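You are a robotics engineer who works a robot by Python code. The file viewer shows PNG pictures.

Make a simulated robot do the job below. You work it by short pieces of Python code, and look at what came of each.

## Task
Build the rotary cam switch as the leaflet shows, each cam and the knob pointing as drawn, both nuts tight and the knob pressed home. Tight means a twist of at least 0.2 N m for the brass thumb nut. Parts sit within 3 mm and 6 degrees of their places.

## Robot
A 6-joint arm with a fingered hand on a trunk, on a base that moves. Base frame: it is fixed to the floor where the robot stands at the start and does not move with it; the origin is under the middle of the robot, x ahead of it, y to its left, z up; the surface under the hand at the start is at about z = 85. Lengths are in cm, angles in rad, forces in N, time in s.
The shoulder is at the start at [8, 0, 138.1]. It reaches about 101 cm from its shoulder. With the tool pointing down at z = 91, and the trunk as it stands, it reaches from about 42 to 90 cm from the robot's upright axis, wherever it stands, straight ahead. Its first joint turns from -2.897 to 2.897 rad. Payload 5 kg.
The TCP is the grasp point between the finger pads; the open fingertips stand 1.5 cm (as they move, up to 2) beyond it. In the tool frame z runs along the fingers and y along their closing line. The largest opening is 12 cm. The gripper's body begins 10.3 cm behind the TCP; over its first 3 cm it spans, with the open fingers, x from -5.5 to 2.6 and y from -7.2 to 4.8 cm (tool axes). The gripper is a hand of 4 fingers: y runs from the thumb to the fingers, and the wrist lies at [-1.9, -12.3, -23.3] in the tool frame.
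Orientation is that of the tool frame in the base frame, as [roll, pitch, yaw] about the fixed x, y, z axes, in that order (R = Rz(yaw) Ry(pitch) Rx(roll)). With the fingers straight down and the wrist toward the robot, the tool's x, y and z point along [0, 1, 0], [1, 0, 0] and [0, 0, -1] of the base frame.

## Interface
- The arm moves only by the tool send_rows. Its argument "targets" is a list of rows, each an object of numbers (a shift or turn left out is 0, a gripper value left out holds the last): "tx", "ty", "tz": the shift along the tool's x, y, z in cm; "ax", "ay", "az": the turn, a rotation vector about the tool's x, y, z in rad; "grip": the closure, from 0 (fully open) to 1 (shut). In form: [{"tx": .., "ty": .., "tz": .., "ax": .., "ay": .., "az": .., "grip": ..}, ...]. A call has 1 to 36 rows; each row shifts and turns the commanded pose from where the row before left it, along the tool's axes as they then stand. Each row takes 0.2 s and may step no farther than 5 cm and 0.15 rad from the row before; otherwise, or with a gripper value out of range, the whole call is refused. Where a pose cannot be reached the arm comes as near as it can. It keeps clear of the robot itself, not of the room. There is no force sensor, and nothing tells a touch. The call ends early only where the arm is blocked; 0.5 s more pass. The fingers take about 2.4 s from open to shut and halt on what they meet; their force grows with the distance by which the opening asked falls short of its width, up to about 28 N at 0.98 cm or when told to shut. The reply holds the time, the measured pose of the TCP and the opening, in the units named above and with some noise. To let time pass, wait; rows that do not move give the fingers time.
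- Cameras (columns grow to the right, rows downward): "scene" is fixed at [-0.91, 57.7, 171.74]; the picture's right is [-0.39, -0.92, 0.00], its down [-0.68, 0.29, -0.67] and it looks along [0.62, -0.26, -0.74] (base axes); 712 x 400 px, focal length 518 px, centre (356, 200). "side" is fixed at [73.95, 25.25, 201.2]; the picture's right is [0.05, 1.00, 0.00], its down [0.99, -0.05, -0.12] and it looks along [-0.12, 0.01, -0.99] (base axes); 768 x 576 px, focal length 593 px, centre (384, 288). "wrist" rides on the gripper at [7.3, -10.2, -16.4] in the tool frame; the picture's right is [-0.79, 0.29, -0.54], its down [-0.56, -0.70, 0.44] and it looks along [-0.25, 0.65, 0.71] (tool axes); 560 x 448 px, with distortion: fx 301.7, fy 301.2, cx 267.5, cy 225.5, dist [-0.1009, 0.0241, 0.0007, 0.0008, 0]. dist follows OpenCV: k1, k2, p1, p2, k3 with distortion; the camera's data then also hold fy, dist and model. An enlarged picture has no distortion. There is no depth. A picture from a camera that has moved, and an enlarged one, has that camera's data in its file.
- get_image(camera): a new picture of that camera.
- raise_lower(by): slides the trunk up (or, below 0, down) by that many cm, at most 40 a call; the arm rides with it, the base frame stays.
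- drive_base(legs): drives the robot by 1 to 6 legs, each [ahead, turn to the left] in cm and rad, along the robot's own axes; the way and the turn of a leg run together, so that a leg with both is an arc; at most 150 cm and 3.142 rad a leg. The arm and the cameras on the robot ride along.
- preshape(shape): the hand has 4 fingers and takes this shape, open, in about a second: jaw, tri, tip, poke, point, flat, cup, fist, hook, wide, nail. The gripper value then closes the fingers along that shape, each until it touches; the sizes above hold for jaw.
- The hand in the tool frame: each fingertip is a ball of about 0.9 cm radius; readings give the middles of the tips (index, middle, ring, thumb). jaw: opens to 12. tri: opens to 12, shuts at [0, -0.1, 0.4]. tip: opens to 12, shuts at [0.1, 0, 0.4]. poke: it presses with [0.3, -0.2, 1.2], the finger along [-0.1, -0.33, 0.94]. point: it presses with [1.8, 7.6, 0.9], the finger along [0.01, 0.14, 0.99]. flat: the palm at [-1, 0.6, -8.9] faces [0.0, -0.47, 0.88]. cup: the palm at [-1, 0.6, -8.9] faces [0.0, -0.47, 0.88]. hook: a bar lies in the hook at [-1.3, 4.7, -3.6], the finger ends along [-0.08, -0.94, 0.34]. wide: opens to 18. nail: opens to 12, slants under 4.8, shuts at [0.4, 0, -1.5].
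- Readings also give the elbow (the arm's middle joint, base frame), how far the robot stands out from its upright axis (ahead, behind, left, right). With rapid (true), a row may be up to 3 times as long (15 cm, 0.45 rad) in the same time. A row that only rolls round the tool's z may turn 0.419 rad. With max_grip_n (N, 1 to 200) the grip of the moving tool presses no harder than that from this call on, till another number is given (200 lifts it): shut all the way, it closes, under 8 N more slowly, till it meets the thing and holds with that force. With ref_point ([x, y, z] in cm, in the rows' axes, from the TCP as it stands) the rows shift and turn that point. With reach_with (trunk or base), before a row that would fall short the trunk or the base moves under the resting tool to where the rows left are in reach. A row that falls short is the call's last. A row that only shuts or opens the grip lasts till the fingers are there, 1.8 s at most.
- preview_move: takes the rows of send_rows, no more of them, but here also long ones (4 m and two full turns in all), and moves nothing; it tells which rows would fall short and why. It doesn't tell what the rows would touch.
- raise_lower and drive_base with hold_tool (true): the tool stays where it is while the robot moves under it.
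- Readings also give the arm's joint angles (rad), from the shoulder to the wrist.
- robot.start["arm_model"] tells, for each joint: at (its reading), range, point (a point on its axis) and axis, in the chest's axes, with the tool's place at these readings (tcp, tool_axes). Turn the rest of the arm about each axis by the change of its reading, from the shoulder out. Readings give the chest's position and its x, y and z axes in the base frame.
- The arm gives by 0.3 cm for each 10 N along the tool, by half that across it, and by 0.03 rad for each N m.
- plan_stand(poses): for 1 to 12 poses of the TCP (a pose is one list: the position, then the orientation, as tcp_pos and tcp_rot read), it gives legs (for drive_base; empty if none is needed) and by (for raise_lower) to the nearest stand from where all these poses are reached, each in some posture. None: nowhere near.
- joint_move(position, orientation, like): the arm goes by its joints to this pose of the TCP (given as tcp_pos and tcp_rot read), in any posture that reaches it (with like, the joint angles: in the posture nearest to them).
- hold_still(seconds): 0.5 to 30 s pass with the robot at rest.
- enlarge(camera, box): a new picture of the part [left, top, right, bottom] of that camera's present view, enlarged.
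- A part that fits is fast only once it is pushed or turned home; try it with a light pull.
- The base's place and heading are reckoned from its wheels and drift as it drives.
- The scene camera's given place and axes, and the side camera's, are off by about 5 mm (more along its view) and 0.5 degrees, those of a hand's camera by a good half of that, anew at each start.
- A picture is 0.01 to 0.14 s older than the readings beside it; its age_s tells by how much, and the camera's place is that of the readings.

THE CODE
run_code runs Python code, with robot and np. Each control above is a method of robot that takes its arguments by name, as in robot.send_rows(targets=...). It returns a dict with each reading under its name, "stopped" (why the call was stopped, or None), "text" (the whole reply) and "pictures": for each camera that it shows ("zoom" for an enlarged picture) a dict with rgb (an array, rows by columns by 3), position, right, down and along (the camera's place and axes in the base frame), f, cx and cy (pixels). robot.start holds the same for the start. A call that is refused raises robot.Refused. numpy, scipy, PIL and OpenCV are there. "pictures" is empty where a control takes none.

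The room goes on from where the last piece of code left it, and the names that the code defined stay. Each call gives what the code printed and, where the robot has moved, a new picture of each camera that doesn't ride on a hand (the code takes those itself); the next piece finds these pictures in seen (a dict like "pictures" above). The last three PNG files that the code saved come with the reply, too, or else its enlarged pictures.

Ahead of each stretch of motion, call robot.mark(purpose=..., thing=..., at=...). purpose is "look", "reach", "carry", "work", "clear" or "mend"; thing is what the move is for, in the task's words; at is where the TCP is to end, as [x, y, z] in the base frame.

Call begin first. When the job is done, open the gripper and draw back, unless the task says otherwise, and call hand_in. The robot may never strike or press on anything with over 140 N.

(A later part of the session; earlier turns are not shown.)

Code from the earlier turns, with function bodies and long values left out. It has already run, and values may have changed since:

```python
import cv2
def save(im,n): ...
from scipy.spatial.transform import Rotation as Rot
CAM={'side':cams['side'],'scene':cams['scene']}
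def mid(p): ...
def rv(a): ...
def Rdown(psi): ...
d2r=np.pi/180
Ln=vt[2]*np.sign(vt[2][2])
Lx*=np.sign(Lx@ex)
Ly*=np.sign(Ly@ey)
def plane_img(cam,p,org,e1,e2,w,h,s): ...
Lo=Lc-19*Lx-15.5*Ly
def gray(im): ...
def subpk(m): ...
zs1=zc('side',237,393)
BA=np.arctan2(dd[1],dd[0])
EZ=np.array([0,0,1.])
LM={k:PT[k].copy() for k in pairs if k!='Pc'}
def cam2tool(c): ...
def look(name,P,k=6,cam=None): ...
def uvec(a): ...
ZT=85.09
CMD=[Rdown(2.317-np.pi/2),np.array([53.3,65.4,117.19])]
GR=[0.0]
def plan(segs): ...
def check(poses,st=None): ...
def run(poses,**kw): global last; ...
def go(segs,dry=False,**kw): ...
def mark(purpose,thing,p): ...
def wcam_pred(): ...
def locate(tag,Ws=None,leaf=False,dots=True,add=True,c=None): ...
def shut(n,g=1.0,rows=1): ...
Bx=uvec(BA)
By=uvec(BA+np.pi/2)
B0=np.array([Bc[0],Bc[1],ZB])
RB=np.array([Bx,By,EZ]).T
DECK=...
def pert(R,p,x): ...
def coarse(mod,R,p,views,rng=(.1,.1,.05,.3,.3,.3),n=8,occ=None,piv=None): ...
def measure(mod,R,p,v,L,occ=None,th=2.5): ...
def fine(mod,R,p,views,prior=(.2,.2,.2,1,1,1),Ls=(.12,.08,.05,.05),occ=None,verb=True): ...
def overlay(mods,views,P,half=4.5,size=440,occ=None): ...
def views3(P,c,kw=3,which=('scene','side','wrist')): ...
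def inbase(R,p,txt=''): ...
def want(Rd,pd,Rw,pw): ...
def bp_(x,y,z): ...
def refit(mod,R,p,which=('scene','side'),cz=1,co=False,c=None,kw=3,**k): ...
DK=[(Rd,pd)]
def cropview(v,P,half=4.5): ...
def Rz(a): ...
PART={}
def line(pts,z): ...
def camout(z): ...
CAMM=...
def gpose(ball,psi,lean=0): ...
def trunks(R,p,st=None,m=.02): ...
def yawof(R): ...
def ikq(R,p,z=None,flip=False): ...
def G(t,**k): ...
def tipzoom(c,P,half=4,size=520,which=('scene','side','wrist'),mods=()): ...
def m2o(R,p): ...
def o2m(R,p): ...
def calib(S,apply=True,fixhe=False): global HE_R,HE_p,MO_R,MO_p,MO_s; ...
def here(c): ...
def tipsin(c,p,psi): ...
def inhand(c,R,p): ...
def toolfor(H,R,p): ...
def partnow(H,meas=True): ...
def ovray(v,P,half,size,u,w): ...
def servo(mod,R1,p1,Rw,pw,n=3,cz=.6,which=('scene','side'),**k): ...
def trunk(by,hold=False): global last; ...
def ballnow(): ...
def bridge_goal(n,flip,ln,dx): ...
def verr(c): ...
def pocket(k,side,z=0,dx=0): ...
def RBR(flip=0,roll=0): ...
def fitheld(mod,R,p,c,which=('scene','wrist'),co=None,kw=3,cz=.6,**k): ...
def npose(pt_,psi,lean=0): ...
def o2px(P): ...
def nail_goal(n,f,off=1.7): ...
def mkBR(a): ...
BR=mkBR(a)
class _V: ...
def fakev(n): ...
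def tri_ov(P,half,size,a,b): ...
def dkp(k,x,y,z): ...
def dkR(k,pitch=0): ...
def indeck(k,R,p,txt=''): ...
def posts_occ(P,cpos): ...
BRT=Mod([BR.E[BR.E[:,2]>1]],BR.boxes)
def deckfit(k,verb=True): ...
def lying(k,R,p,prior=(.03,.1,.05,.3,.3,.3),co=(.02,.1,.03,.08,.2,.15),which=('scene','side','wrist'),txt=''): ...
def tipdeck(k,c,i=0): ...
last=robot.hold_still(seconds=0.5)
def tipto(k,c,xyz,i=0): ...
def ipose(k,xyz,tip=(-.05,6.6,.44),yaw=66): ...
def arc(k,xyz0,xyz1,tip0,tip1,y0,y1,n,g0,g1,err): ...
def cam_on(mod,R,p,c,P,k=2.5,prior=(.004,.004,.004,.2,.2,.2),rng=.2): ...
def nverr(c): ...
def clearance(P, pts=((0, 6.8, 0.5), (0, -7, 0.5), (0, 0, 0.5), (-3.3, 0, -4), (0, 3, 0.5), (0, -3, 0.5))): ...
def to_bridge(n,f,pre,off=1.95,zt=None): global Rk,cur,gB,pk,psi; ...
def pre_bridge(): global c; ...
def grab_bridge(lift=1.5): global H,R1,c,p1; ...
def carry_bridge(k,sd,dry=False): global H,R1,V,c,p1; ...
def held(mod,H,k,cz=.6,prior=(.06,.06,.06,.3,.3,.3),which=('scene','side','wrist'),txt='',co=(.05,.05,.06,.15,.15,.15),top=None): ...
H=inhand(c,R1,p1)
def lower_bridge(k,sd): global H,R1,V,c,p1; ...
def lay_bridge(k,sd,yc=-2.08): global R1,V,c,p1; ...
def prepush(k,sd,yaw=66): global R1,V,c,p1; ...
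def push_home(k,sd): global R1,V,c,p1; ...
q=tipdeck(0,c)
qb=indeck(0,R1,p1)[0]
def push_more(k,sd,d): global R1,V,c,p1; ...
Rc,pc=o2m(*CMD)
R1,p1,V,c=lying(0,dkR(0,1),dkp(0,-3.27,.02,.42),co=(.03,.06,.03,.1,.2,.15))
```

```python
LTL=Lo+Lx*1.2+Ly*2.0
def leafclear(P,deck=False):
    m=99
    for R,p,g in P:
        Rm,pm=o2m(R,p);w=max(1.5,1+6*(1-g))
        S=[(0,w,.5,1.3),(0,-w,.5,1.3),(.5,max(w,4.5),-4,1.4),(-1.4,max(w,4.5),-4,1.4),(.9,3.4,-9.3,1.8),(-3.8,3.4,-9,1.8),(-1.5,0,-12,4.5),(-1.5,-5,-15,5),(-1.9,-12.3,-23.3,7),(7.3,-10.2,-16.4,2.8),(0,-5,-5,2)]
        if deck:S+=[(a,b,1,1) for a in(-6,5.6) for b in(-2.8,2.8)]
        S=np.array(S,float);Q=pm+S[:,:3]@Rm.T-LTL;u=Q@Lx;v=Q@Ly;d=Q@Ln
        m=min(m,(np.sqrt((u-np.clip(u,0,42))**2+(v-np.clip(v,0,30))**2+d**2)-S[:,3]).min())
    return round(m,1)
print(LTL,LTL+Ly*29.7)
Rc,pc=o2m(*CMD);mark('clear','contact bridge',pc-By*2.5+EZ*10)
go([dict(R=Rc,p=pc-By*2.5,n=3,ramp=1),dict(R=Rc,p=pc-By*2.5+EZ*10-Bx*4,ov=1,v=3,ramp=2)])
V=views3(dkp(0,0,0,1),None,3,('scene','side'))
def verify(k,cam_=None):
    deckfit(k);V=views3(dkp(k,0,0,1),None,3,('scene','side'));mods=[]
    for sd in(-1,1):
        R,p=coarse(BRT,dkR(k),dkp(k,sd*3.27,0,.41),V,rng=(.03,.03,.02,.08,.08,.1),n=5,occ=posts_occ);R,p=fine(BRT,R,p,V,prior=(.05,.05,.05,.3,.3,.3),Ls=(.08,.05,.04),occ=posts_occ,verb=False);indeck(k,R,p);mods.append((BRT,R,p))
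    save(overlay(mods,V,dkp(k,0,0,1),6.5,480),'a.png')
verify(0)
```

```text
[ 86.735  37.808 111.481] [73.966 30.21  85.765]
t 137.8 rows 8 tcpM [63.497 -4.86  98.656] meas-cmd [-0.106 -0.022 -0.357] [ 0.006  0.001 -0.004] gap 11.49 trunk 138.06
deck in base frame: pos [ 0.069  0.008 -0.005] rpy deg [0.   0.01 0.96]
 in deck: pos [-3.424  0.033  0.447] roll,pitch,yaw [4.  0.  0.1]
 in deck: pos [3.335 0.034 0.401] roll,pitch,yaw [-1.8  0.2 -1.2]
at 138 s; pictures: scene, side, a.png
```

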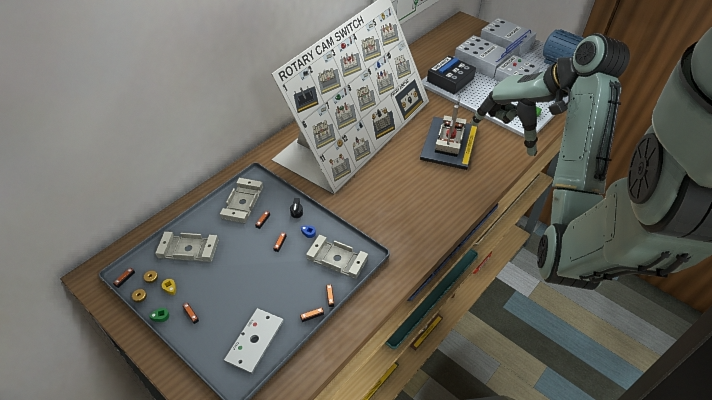

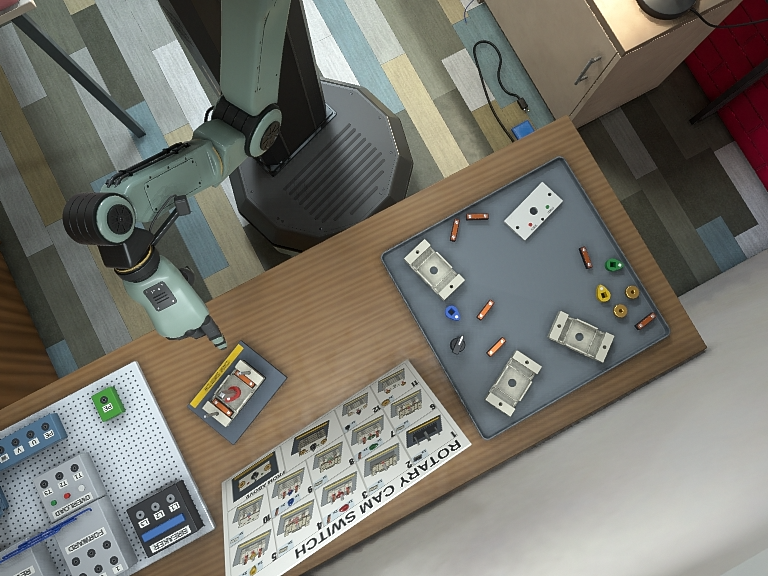

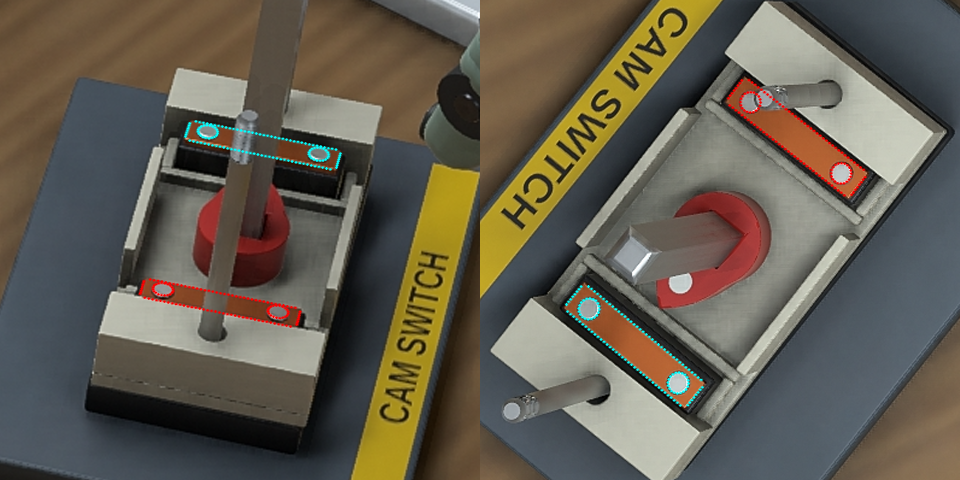

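```python
def shift_vs(ref,cam,P,half=1.2,s=60):
    # shift of a level patch between the first picture and now
    z=look('side',P,6)[1];o=P-half*Bx-half*By
    a=gray(plane_img(cam,ref,o,Bx,By,2*half,2*half,s));b=gray(plane_img(cam,z,o-.4*Bx-.4*By,Bx,By,2*half+.8,2*half+.8,s))
    k=subpk(cv2.matchTemplate(b,a,cv2.TM_CCOEFF_NORMED));return np.array([k[0]/s-.4,k[1]/s-.4,k[2]])
def basemoved():
    for P,h in[(bp_(-4.7,0,9.0),.3),(bp_(4.7,0,9.0),.3),(bp_(0,0,9.73),.45),(bp_(-2,-4.8,-1),.7),(bp_(2.5,-4.8,-1),.7)]:print(shift_vs(zs1,CAM['side'],P,h),end=' ')
    print()
basemoved()
def deck_goal(n,flip=0):
    cD,aD=mid(n);aD=aD+np.pi*flip;ps=aD+np.pi/2;R=Rdown(ps)
    return R,np.array([cD[0],cD[1],ZT+1.75])+R[:,0]*0.5,Rz(aD),np.array([cD[0],cD[1],ZT])
Rg,pg,Rk,pk=deck_goal('D4');cur='D4';print(trunks(Rg,pg))
r=robot.preshape(shape='tri');last=r;GR[0]=0
Rc,pc=o2m(*CMD);mark('reach','second deck',pg)
segs=[dict(R=Rdown(40*d2r),p=[62,33,97],g=.33,ramp=4),dict(R=Rg,p=pg+EZ*7,ov=6,ramp=4),dict(R=Rg,p=pg+EZ*2.8,ov=3,v=2)]
P=go(segs,dry=True);print(leafclear(P),clearance(P))
if leafclear(P)>2:
    go(segs);c=locate('D4pre');print(nverr(c))
    save(tipzoom(c,pk+EZ*3,mods=[(DECK,Rk,pk)],half=7,size=450,which=('scene','wrist')),'a.png')
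```

```text
[ 0.359 -0.219  0.638] [-0.001  0.002  0.97 ] [0.01  0.004 0.966] [-0.     0.     0.995] [ 0.    -0.     0.992] 
(100, 152)
rows 21 margin,elbow (np.float64(0.07355303011849745), np.float64(98.82692309823693)) max step 5.059222637616572 0.04575636110191549
6.2 4.25
rows 21 margin,elbow (np.float64(0.07355303011849745), np.float64(98.82692309823693)) max step 5.059222637616572 0.04575636110191549
Traceback (most recent call last):
  File "code80", line 19, in <module>
    go(segs);c=locate('D4pre');print(nverr(c))
    ~~^^^^^^
  File "code19", line 54, in go
    if not dry:raise RuntimeError('plan bad')
               ^^^^^^^^^^^^^^^^^^^^^^^^^^^^^^
RuntimeError: plan bad
at 139 s; pictures: scene, side, 533_zoom.png, 534_zoom.png, 535_zoom.png
```

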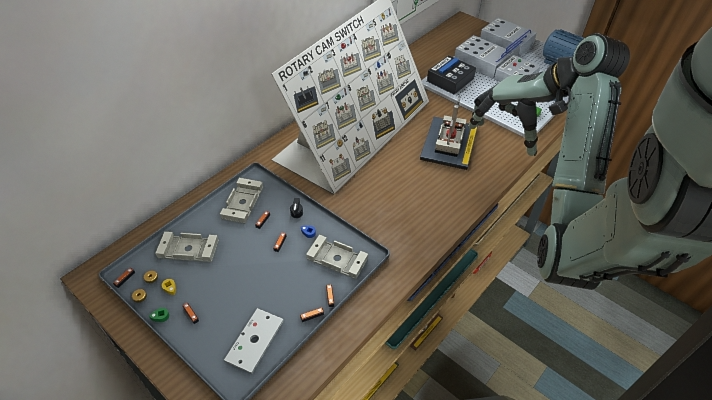

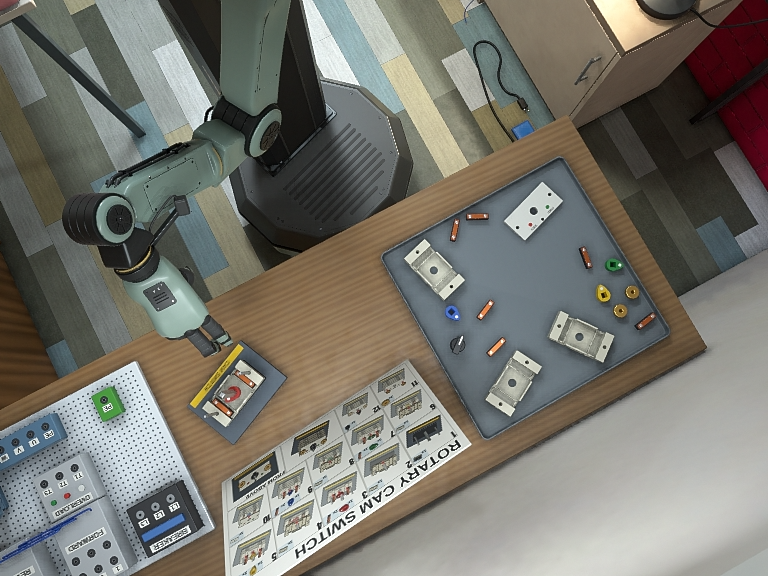

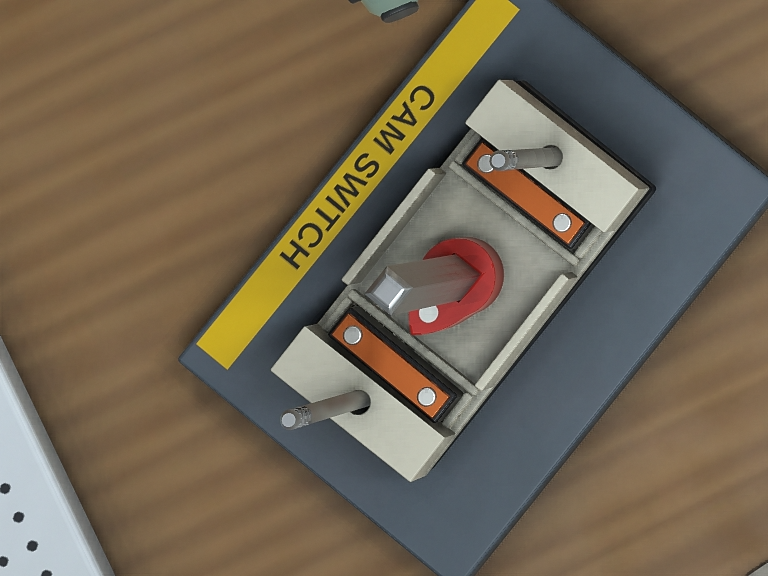

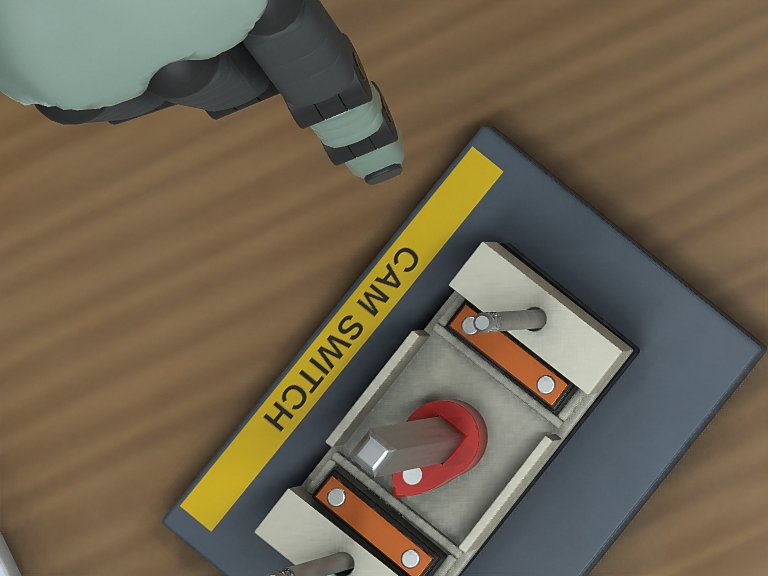

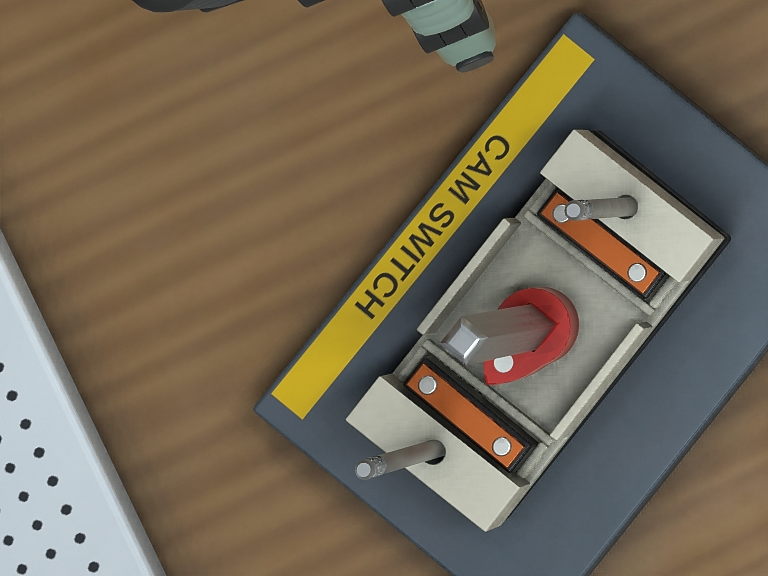

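```python
save(np.zeros((8,8,3),'u1'),'a.png')
segs=[dict(R=Rdown(40*d2r),p=[62,33,97],g=.33,ramp=4),dict(R=Rg,p=pg+EZ*7,ov=5,ramp=4),dict(R=Rg,p=pg+EZ*2.8,ov=3,v=2)]
go(segs);c=locate('D4pre');print(nverr(c))
save(tipzoom(c,pk+EZ*3,mods=[(DECK,Rk,pk)],half=7,size=450,which=('scene','wrist')),'a.png')
```

```text
t 143.6 rows 22 tcpM [78.898 50.333 89.655] meas-cmd [ 0.106 -0.04   0.015] [ 0.005 -0.004 -0.009] gap 7.83 trunk 138.06
D4pre 7 err px 0.06 tool(vision)-cmd [0.143 0.078 0.102] [ 0.004  0.001 -0.008]
[0.143 0.078 0.102]
at 144 s; pictures: scene, side, a.png
```

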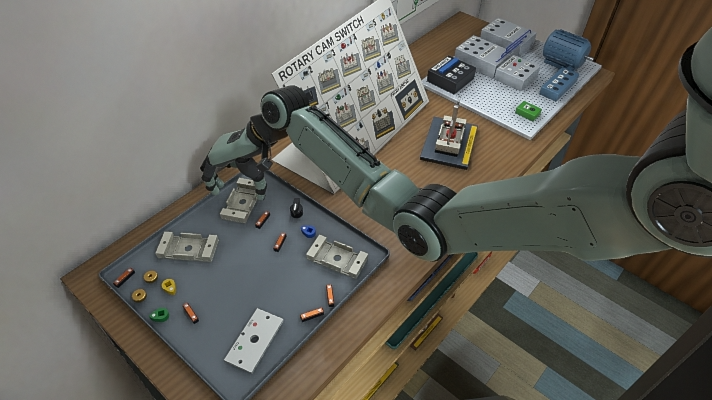

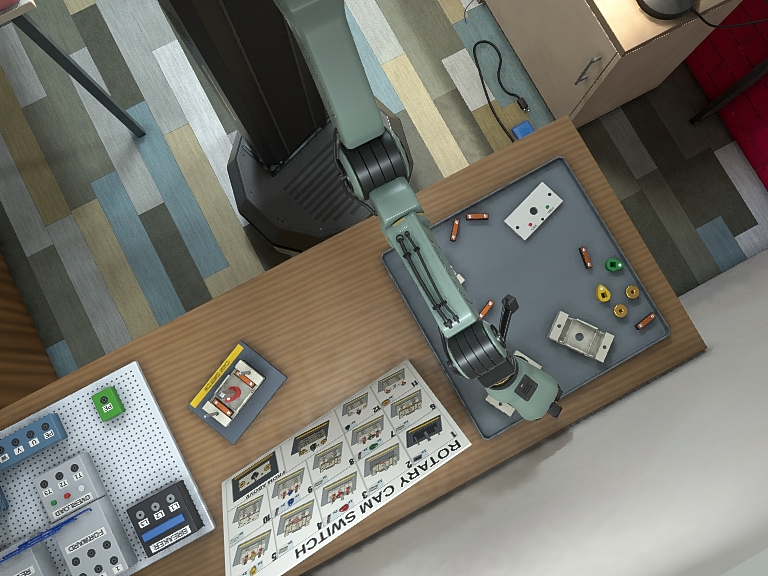

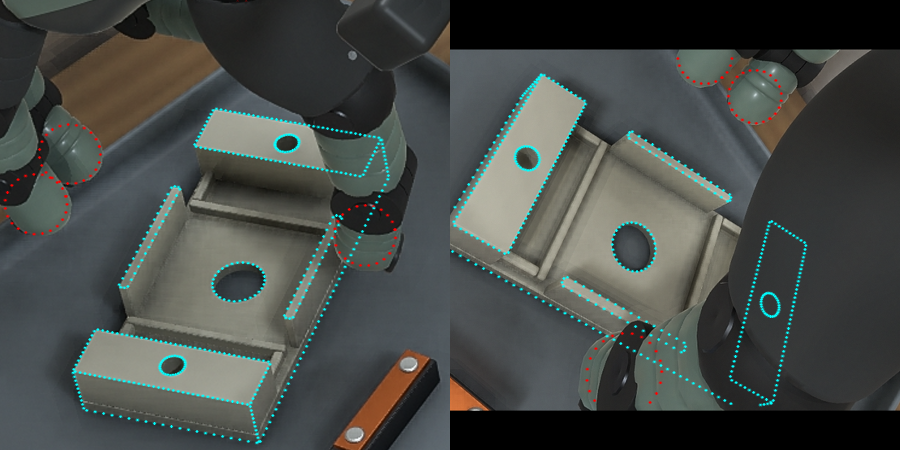

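```python
def grab_deck():
    global c,H,R1,p1
    err=nverr(c);go([dict(R=Rg,p=pg+EZ*.08-err,v=1.2,ramp=2)])
    r=shut(12);print(r['fingertips'])
    for k in(cur+'a',cur+'b'):LM.pop(k,None)
    Rc,pc=o2m(*CMD);r=go([dict(R=Rc,p=pc+EZ*2,n=3,ramp=1)])
    c=locate(cur+'lift',add=False)
    R1,p1,V=fitheld(DECK,Rk,pk+EZ*2,c,which=('wrist',),kw=2.5,cz=1,co=(.02,.02,.03,.2,.2,.05),prior=(.02,.02,.1,.3,.3,.1))
    H=inhand(c,R1,p1);print(p1-pk,Rot.from_matrix(Rk.T@R1).as_rotvec()/d2r,'H',H[1])
def carry_deck(via=None,dry=False,thing='deck'):
    global R1,p1,V
    th=toolfor(H,RB,bp_(0,0,10.45));th=(th[0],th[1]-np.array([-.1,-.05,0]));Rc,pc=o2m(*CMD);mark('carry',thing,th[1]-EZ*(10.45-1.8*len(DK)))
    if via is None:segs=[dict(R=Rc,p=[pc[0],pc[1],th[1][2]+.3],v=2,ramp=2),G(th,ov=5,ramp=4)]
    else:segs=[dict(R=Rc,p=[pc[0],pc[1],th[1][2]+.3],v=1.5,ramp=2),dict(R=th[0],p=[*via,th[1][2]+.3],ov=7,ramp=4,v=3.6),G(th,ov=4,ramp=4)]
    P=go(segs,dry=True);print('leaf',leafclear(P,True),[(RB.T@(o2m(R,p)[1]+R@H[1]-B0)).round(1).tolist() for R,p,g in P[1::3]])
    if dry or leafclear(P,True)<2:return
    go(segs);R1,p1=partnow(H,False)
    R1,p1,V=refit(DECK,R1,p1,co=dict(rng=(.02,.02,.02,.2,.2,.2),n=6))
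    save(overlay([(DECK,R1,p1)],V,p1+EZ,6.5,400),'a.png')
grab_deck();carry_deck(via=(66,35),dry=True,thing='second deck')
```

```text
t 145.0 rows 5 tcpM [78.658 50.386 86.93 ] meas-cmd [0.011 0.091 0.112] [ 0.005 -0.004 -0.009] gap 7.83 trunk 138.06
t 146.5 rows 1 tcpM [78.658 50.396 86.92 ] meas-cmd [0.011 0.101 0.102] [ 0.005 -0.004 -0.009] gap 5.21 trunk 138.06
[[1.1, 3.41, 0.51], [-1.11, 3.46, 0.48], [-3.32, -0.79, -6.83], [-0.01, -3.65, 0.32]]
t 147.5 rows 3 tcpM [78.758 50.343 88.854] meas-cmd [0.11  0.047 0.036] [ 0.005 -0.004 -0.009] gap 5.03 trunk 138.06
D4lift 6 err px 0.09 tool(vision)-cmd [0.198 0.036 0.207] [ 0.004  0.    -0.008]
fit n [237] med 0.33 sd [0.003 0.002 0.001 0.011 0.011 0.023]
[ 0.025 -0.075  1.912] [ 0.609 -0.168  0.466] H [-0.501 -0.047  2.02 ]
rows 23 margin,elbow (np.float64(0.1263786347734155), np.float64(101.71677597581122)) max step 3.9038006998628805 0.015956483514069152
leaf 4.3 [[-34.0, 40.1, 1.1], [-33.9, 38.4, 5.2], [-33.7, 30.1, 9.4], [-31.9, 20.8, 10.7], [-23.4, 14.2, 10.7], [-13.4, 8.1, 10.6], [-3.7, 2.4, 10.5], [0.0, 0.1, 10.5]]
at 148 s; pictures: scene, side, 557_zoom.png, 558_zoom.png, 559_zoom.png
```

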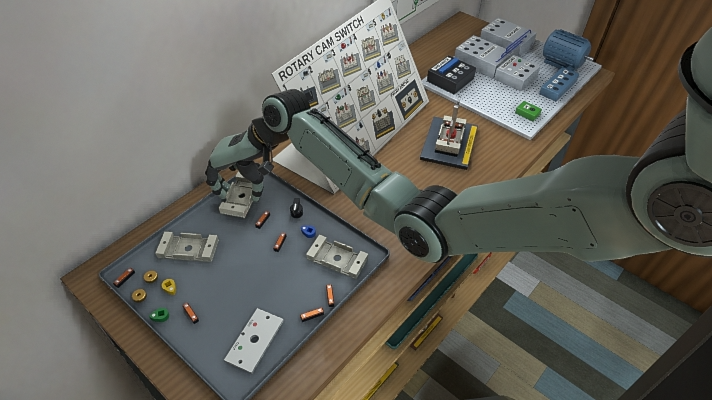

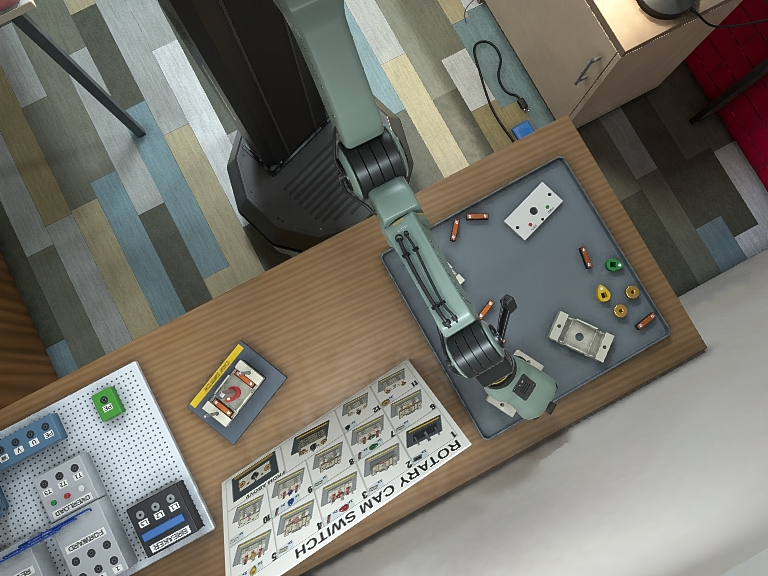

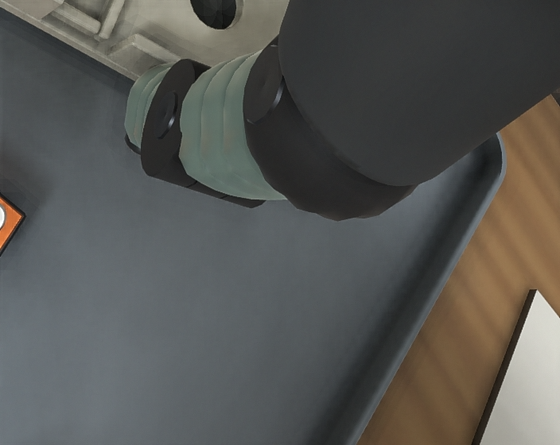

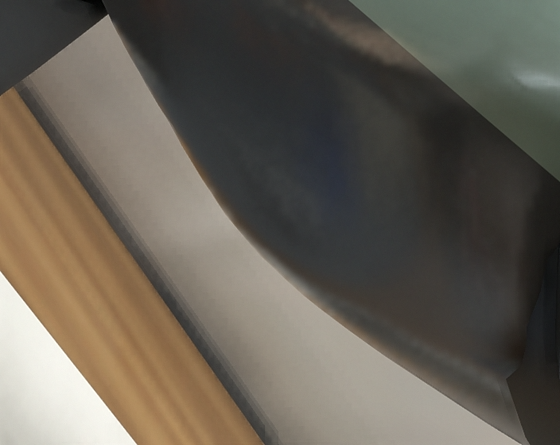

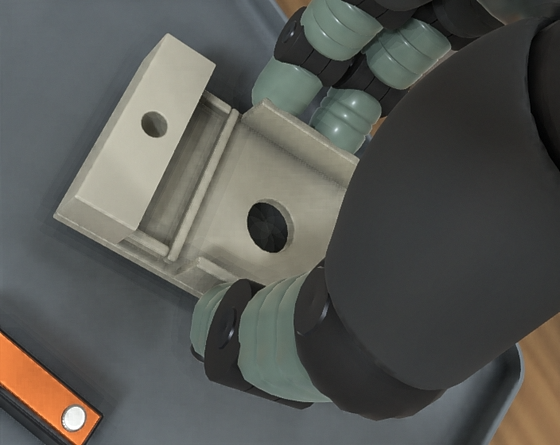

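```python
carry_deck(via=(66,35),thing='second deck')
def thread(mod,z0=9.9,z1=7.4,cz=1):
    global R1,p1,V
    go([dict(**want(R1,p1,RB,bp_(0,0,z0)),n=3)])
    R1,p1,V=refit(mod,RB,bp_(0,0,z0),co=dict(rng=(.02,.02,.02,.1,.1,.1),n=4),cz=cz)
    q,a=RB.T@(p1-B0),Rot.from_matrix(RB.T@R1).as_euler('xyz')/d2r
    if np.hypot(*q[:2])<.13 and np.abs(a).max()<1.5:
        go([dict(**want(R1,p1,RB,bp_(0,0,9.4)),n=2),dict(**want(R1,p1,RB,bp_(0,0,z1)),n=5,ramp=1)])
        R1,p1,V=refit(mod,RB,bp_(0,0,z1),co=dict(rng=(.04,.04,.02,.1,.1,.4),n=6),cz=cz)
    save(overlay([(mod,R1,p1)],V,p1+EZ,6.5,400),'a.png')
thread(DECK)
```

```text
rows 23 margin,elbow (np.float64(0.1263786347734155), np.float64(101.71677597581122)) max step 3.9038006998628805 0.015956483514069152
leaf 4.3 [[-34.0, 40.1, 1.1], [-33.9, 38.4, 5.2], [-33.7, 30.1, 9.4], [-31.9, 20.8, 10.7], [-23.4, 14.2, 10.7], [-13.4, 8.1, 10.6], [-3.7, 2.4, 10.5], [0.0, 0.1, 10.5]]
t 152.5 rows 23 tcpM [77.998 -2.238 99.419] meas-cmd [-0.157 -0.06  -0.123] [ 0.008 -0.002 -0.003] gap 4.98 trunk 138.06
fit n [394, 192] med 0.36 sd [0.001 0.001 0.001 0.003 0.003 0.003]
 in base frame: pos [-0.097 -0.027 10.582] rpy deg [-0.77  1.03 -1.5 ]
t 153.5 rows 3 tcpM [78.15  -2.294 98.708] meas-cmd [-0.045 -0.074 -0.148] [ 0.006 -0.005  0.001] gap 4.98 trunk 138.06
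fit n [401, 201] med 0.34 sd [0.001 0.001 0.001 0.003 0.003 0.003]
 in base frame: pos [-0.032  0.06   9.917] rpy deg [ 0.05 -0.18  0.68]
t 155.3 rows 7 tcpM [78.119 -2.179 96.073] meas-cmd [-0.067  0.108 -0.267] [ 0.006 -0.    -0.003] gap 4.99 trunk 138.06
fit n [398, 207] med 0.36 sd [0.001 0.001 0.001 0.003 0.003 0.004]
 in base frame: pos [0.063 0.011 7.338] rpy deg [-0.41 -0.12  0.87]
at 155 s; pictures: scene, side, a.png
```

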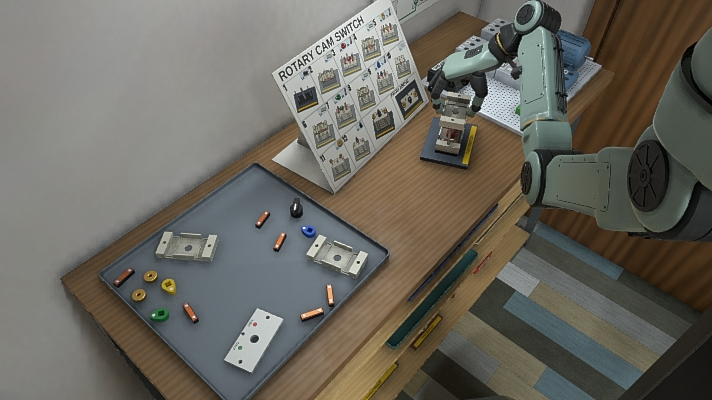

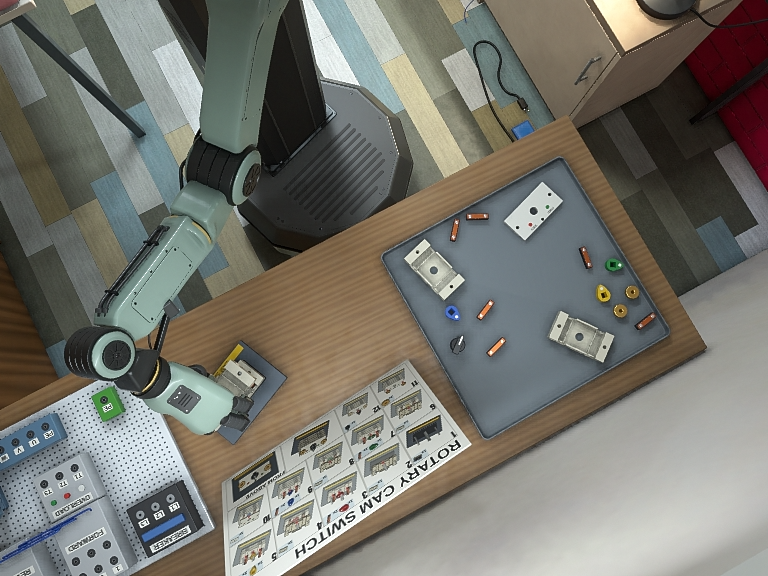

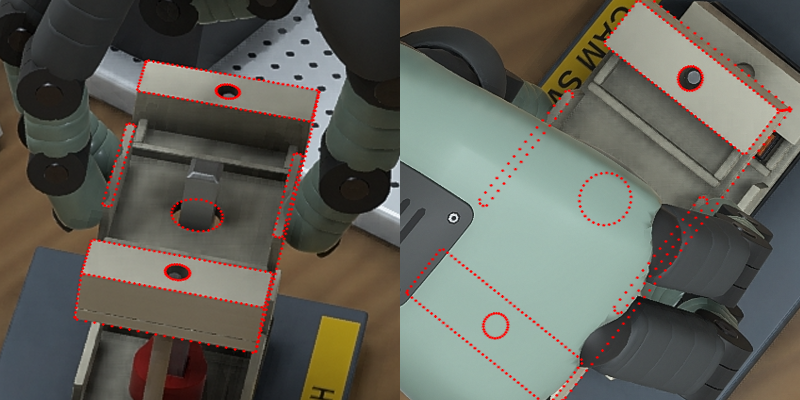

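```python
def seat_deck(thing,g=.38):
    global R1,p1,V
    k=len(DK);z=1.8*k
    go([dict(**want(R1,p1,RB,bp_(0,0,z+.6)),v=1.2,ramp=1.5),dict(**want(R1,p1,RB,bp_(0,0,z-.06)),n=3,ov=1,ramp=1.5)])
    R1,p1,V=refit(DECK,RB,bp_(0,0,z),co=dict(rng=(.02,.02,.02,.08,.08,.2),n=4))
    if (p1-B0)[2]-z>.25:raise RuntimeError('not seated')
    Rc,pc=o2m(*CMD);mark('clear',thing,[*pc[:2],99]);run([(CMD[0],CMD[1],g)])
    go([dict(R=Rc,p=[pc[0],pc[1],99.3],v=3)])
    DK.append((R1,p1));deckfit(k);V=views3(p1+EZ,None,3,('scene','side'));save(overlay([(DECK,*DK[k])],V,p1+EZ*.5,6.5,400),'a.png')
seat_deck('second deck')
Rk,pk=PART['yellow'];tg=Rz(BA-np.pi/2)
for dl,ln_ in[(25,10),(28,12),(25,0)]:
    ps=yawof(Rk)+(90+dl)*d2r;pl=ps+BA-np.pi/2-yawof(Rk)
    print(dl,ln_,ps/d2r,trunks(*gpose(pk+EZ,ps,ln_*d2r)),trunks(*gpose(pk+EZ*5,ps,ln_*d2r)),'place',pl/d2r,trunks(*gpose(bp_(0,0,11.5),pl,ln_*d2r)),trunks(*gpose(bp_(0,0,3.5),pl,ln_*d2r)))
```

```text
t 157.3 rows 8 tcpM [78.082 -2.218 90.552] meas-cmd [-0.049  0.046 -0.191] [ 0.01   0.003 -0.005] gap 4.92 trunk 138.06
fit n [355, 192] med 0.32 sd [0.001 0.001 0.001 0.003 0.004 0.004]
 in base frame: pos [-0.074 -0.006  1.817] rpy deg [ 0.31  0.02 -0.34]
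t 158.9 rows 1 tcpM [78.112 -2.237 90.532] meas-cmd [-0.019  0.026 -0.211] [ 0.01   0.003 -0.005] gap 7.51 trunk 138.06
t 160.4 rows 6 tcpM [78.079 -2.307 99.199] meas-cmd [-0.053 -0.043 -0.101] [ 0.008  0.001 -0.005] gap 7.55 trunk 138.06
deck in base frame: pos [-0.039 -0.012  1.802] rpy deg [-0.05  0.02 -0.43]
25 10 -49.25033154479968 (116, 137) (120, 141) place -15.988205920259656 (120, 156) (112, 156)
28 12 -46.250331544799664 (114, 140) (118, 144) place -12.988205920259638 (120, 156) (112, 156)
25 0 -49.25033154479968 (115, 125) (119, 129) place -15.988205920259656 (121, 156) (113, 156)
at 160 s; pictures: scene, side, a.png
```

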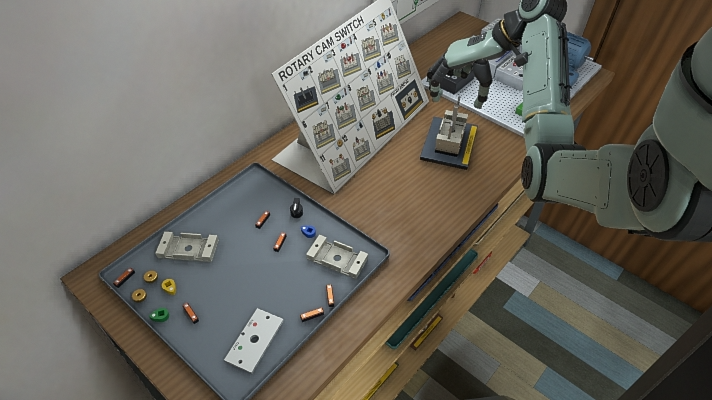

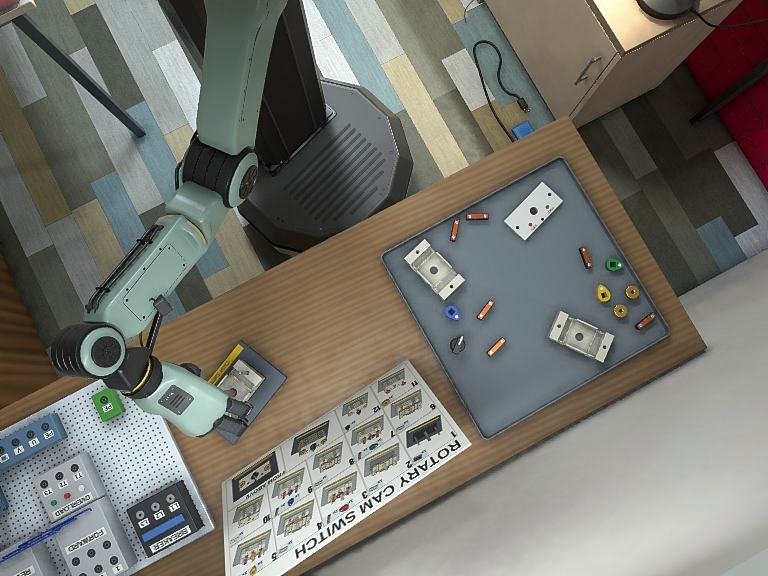

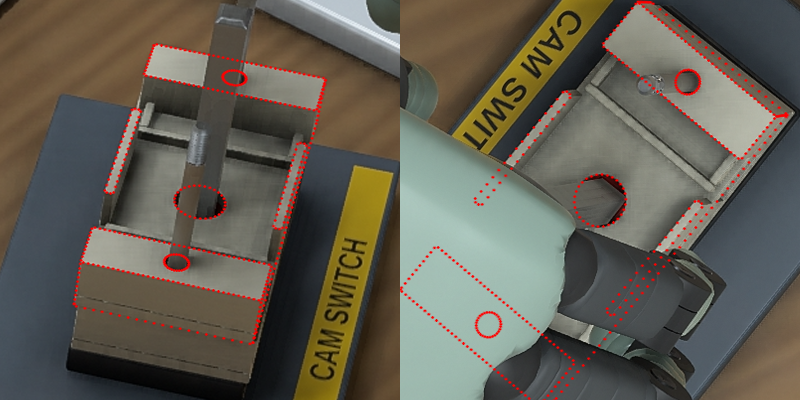

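```python
BM=np.array([.05,-.07,.49])
cur='yellow';psi=yawof(Rk)+115*d2r;ln=10*d2r;ball=pk+EZ*1.1
r=robot.preshape(shape='tip');last=r;GR[0]=0
mark('reach','yellow cam',gpose(ball,psi,ln)[1])
segs=[dict(p=o2m(*CMD)[1]+np.array([-8,8,0.]),v=3),G(gpose(ball+EZ*7,psi,ln),g=.67,ramp=4,ov=3,v=3.6)]
P=go(segs,dry=True);print(leafclear(P),clearance(P))
if check(P)[0]>0 and leafclear(P)>2:
    go(segs,max_grip_n=20);trunk(-5);print(last['fingertips'])
    c=locate('yelpre');tipsin(c,pk,psi)
    save(tipzoom(c,ball+EZ*1,mods=[(CAMM,Rk,pk)],which=('wrist',),size=420),'a.png')
else:save(np.zeros((8,8,3),'u1'),'a.png')
```

```text
rows 26 margin,elbow (np.float64(0.09438671298778312), np.float64(99.18868613919878)) max step 3.5353086845369655 0.09464488203174658
4.9 4.9
t 167.0 rows 26 tcpM [63.187 68.946 93.837] meas-cmd [0.022 0.083 0.166] [ 0.005 -0.004  0.   ] gap 4.05 trunk 138.06
t 168.2 trunk [10.06, 8.32, 133.18] meas-cmd [ 0.002 -0.007  0.266] [ 0.006 -0.002  0.002] None
[[0.04, 2.97, 0.54], [-1.13, -0.41, -5.6], [-3.27, -0.79, -6.41], [0.02, -2.98, 0.28]]
yelpre 6 err px 0.15 tool(vision)-cmd [0.047 0.04  0.296] [ 0.004 -0.001  0.003]
tips rel [ 0.079  3.032  3.329 -0.002 -2.917  3.595]
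at 168 s; pictures: scene, side, a.png
```

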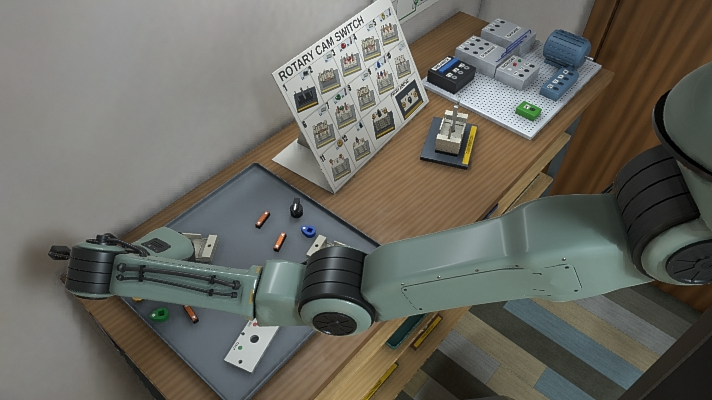

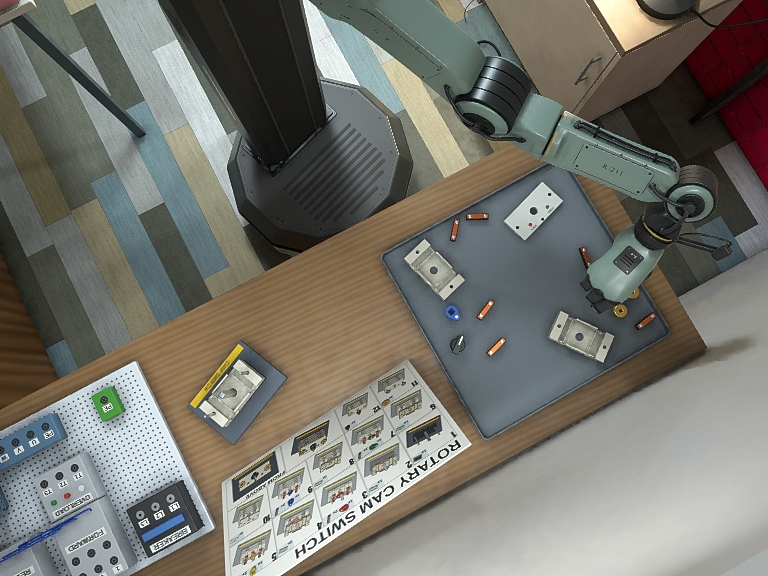

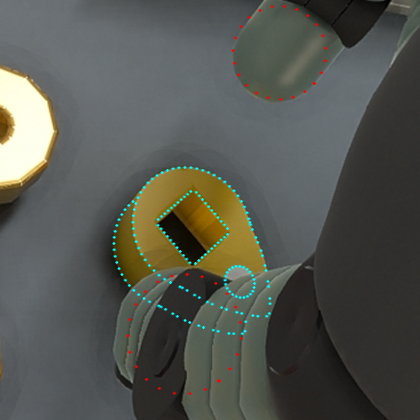

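```python
def grab_cam(hi=1.03,ht=1.17,N=9):
    global c,H,R1,p1
    t=tipsin(c,pk,psi);Rc,pc=o2m(*CMD);mid_=t.mean(0)
    a=((t[0,2]-t[1,2])-(hi-ht))/(t[0,1]-t[1,1]);D=rv(uvec(psi+np.pi/2)*a);piv=pc+Rc@BM
    d=-uvec(psi+np.pi/2)*mid_[0]-uvec(psi)*(mid_[1]-.05)+EZ*((hi+ht)/2-mid_[2])
    go([dict(R=D@Rc,p=piv+D@(pc-piv)+d,v=1.0,ramp=2)])
    r=shut(N);print(r['fingertips']);LM.pop(cur,None)
    c=locate(cur+'grip',add=False);tipsin(c,pk,psi)
    Rc,pc=o2m(*CMD);r=go([dict(R=Rc,p=pc+EZ*1.6,n=3,ramp=1)]);print(r['fingertips'])
    c=locate(cur+'lift',add=False);V=views3(pk+EZ*2.2,c,5,('wrist',))
    if cur=='green':V[0].mask[:]=False
    R1,p1=coarse(CAMM,Rk,pk+EZ*1.5,V,rng=(.04,.04,.08,.12,.12,.1),n=6);R1,p1=fine(CAMM,R1,p1,V,prior=(.05,.05,.1,.2,.2,.1))
    H=inhand(c,R1,p1);print(p1-pk,Rot.from_matrix(Rk.T@R1).as_rotvec()/d2r,'H',H[1])
    save(overlay([(CAMM,R1,p1)],V,p1+EZ*.6,2.6,400),'a.png')
grab_cam()
```

```text
tips rel [ 0.079  3.032  3.329 -0.002 -2.917  3.595]
t 169.6 rows 5 tcpM [63.15  68.921 86.723] meas-cmd [0.024 0.059 0.422] [ 0.013  0.002 -0.003] gap 4.12 trunk 133.19
t 171.3 rows 1 tcpM [63.11  68.95  86.754] meas-cmd [-0.016  0.089  0.452] [ 0.012  0.005 -0.003] gap 1.81 trunk 133.19
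[[0.24, 1.62, 0.51], [-1.12, -0.41, -5.75], [-3.32, -0.72, -6.82], [0.0, -2.13, 0.43]]
yellowgrip 6 err px 0.1 tool(vision)-cmd [-0.027  0.064  0.428] [ 0.007  0.006 -0.004]
tips rel [ 0.175  1.606  1.191 -0.059 -2.145  1.183]
t 172.3 rows 3 tcpM [63.209 68.999 88.217] meas-cmd [0.083 0.136 0.315] [ 0.011  0.003 -0.003] gap 1.73 trunk 133.19
[[0.26, 1.73, 0.52], [-1.09, -0.41, -6.71], [-3.37, -0.55, -7.53], [0.0, -2.13, 0.43]]
yellowlift 7 err px 0.22 tool(vision)-cmd [ 0.108 -0.026  0.289] [ 0.008  0.003 -0.004]
fit n [114] med 0.36 sd [0.007 0.01  0.01  0.018 0.03  0.048]
[-0.     0.114  1.407] [-0.059  0.249  7.394] H [-0.128 -0.245  1.686]
at 172 s; pictures: scene, side, a.png
```

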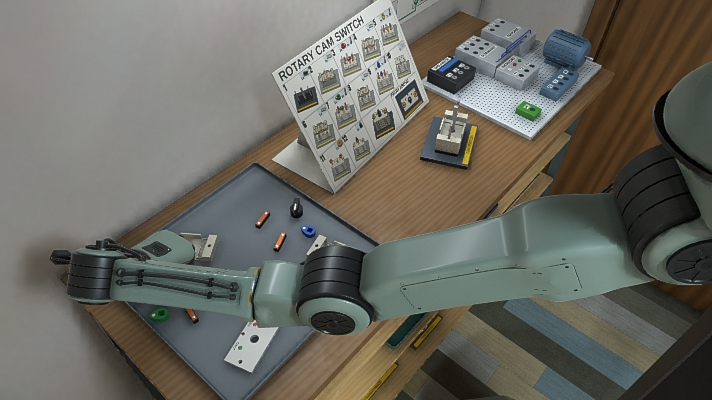

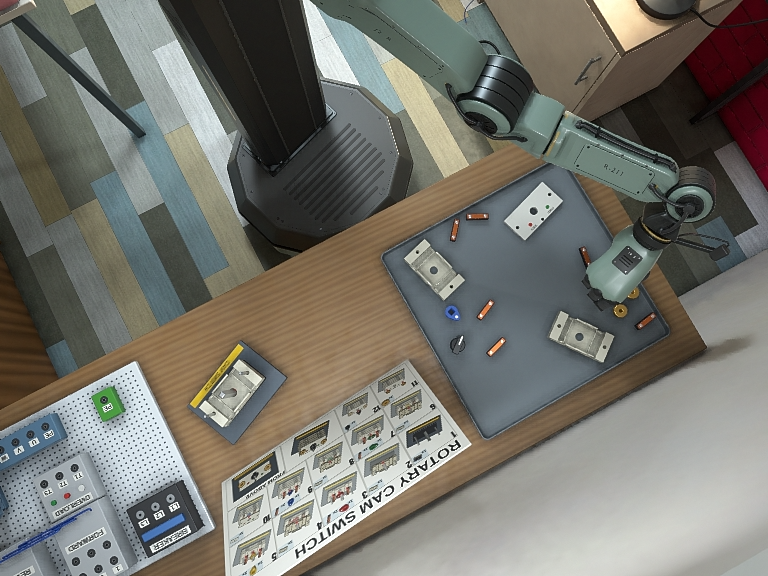

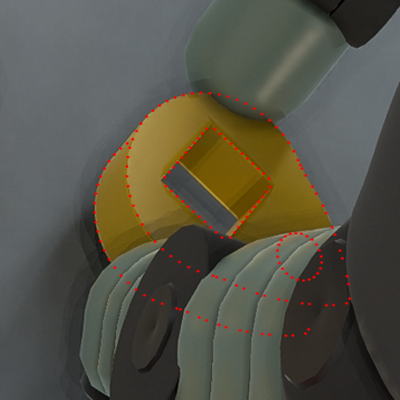

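```python
def carry_cam(tg,thing,via=None):
    global R1,p1,V,c
    th=toolfor(H,tg,bp_(0,0,10.5));th=(th[0],th[1]-np.array([-.1,-.05,0]));Rc,pc=o2m(*CMD);mark('carry',thing,th[1]-EZ*6)
    segs=[dict(R=Rc,p=pc+EZ*3.5,v=1.6,ramp=2),dict(R=th[0],p=[th[1][0],th[1][1],pc[2]+3.5],ov=2,ramp=4,v=3.8)]
    n=len(plan(segs[1:]));segs+=[G(th,ov=n-1,n=n-7)]
    P=go(segs,dry=True);print('leaf',leafclear(P),'posts',clearance(P),[(RB.T@(o2m(R,p)[1]+R@H[1]-B0)).round(1).tolist() for R,p,g in P[1::3]])
    if leafclear(P)<2:raise RuntimeError
    go(segs);print(last['fingertips'])
    measure_cam()
def measure_cam(co=(.06,.06,.08,.15,.15,.15)):
    global R1,p1,V,c,H
    k=len(DK)-1;c=cam_on(DECK,*DK[k],wcam_pred(),dkp(k,0,0,1),k=2);Rt,pt=cam2tool(c);R1,p1=Rt@H[0],pt+Rt@H[1]
    V=views3(p1+EZ*.6,c,4)
    if cur=='green':
        for v in V:
            f=cv2.GaussianBlur(v.p['rgb'],(0,0),1.2).astype(float);v.mask&=~(cv2.dilate((f[...,1]>1.55*f[...,0]).astype('u1'),np.ones((9,9),'u1'))>0)
    R1,p1=coarse(CAMM,R1,p1,V,rng=co,n=8,occ=posts_occ);R1,p1=fine(CAMM,R1,p1,V,prior=(.06,.06,.1,.3,.3,.3),occ=posts_occ)
    q=RB.T@(p1-B0);a=Rot.from_matrix(RB.T@R1@tg.T@RB).as_euler('xyz')/d2r;h=inhand(c,R1,p1);print('cam pos',q,'rpy',a.round(1),'slip',h[1]-H[1],'verr',nverr(c));H=h
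    save(overlay([(CAMM,R1,p1)],V,p1+EZ*.6,2.6,400,occ=posts_occ),'a.png');return q,a
carry_cam(tg,'yellow cam')
```

```text
rows 27 margin,elbow (np.float64(0.10469110753710398), np.float64(97.21645500318508)) max step 3.6979349467401104 0.022376659609118225
leaf 5.0 posts 0.91 [[-58.6, 44.1, 0.3], [-57.1, 43.0, 2.8], [-49.8, 37.5, 4.1], [-41.0, 30.9, 5.8], [-32.2, 24.3, 7.4], [-23.4, 17.7, 9.0], [-14.6, 11.1, 10.4], [-5.8, 4.5, 10.5], [-0.3, 0.4, 10.5]]
t 178.2 rows 27 tcpM [78.488 -2.811 99.067] meas-cmd [-0.131 -0.022 -0.188] [ 0.009 -0.003 -0.003] gap 1.61 trunk 133.19
[[0.26, 1.73, 0.52], [-1.07, -0.33, -6.71], [-3.29, -0.6, -7.56], [0.0, -2.13, 0.43]]
fit n [91, 150, 99] med 0.61 sd [0.005 0.006 0.004 0.007 0.007 0.009]
cam pos [-0.022 -0.103 10.514] rpy [-1.5  0.8 -2. ] slip [ 0.013 -0.052 -0.046] verr [-0.136 -0.145 -0.034]
at 178 s; pictures: scene, side, a.png
```

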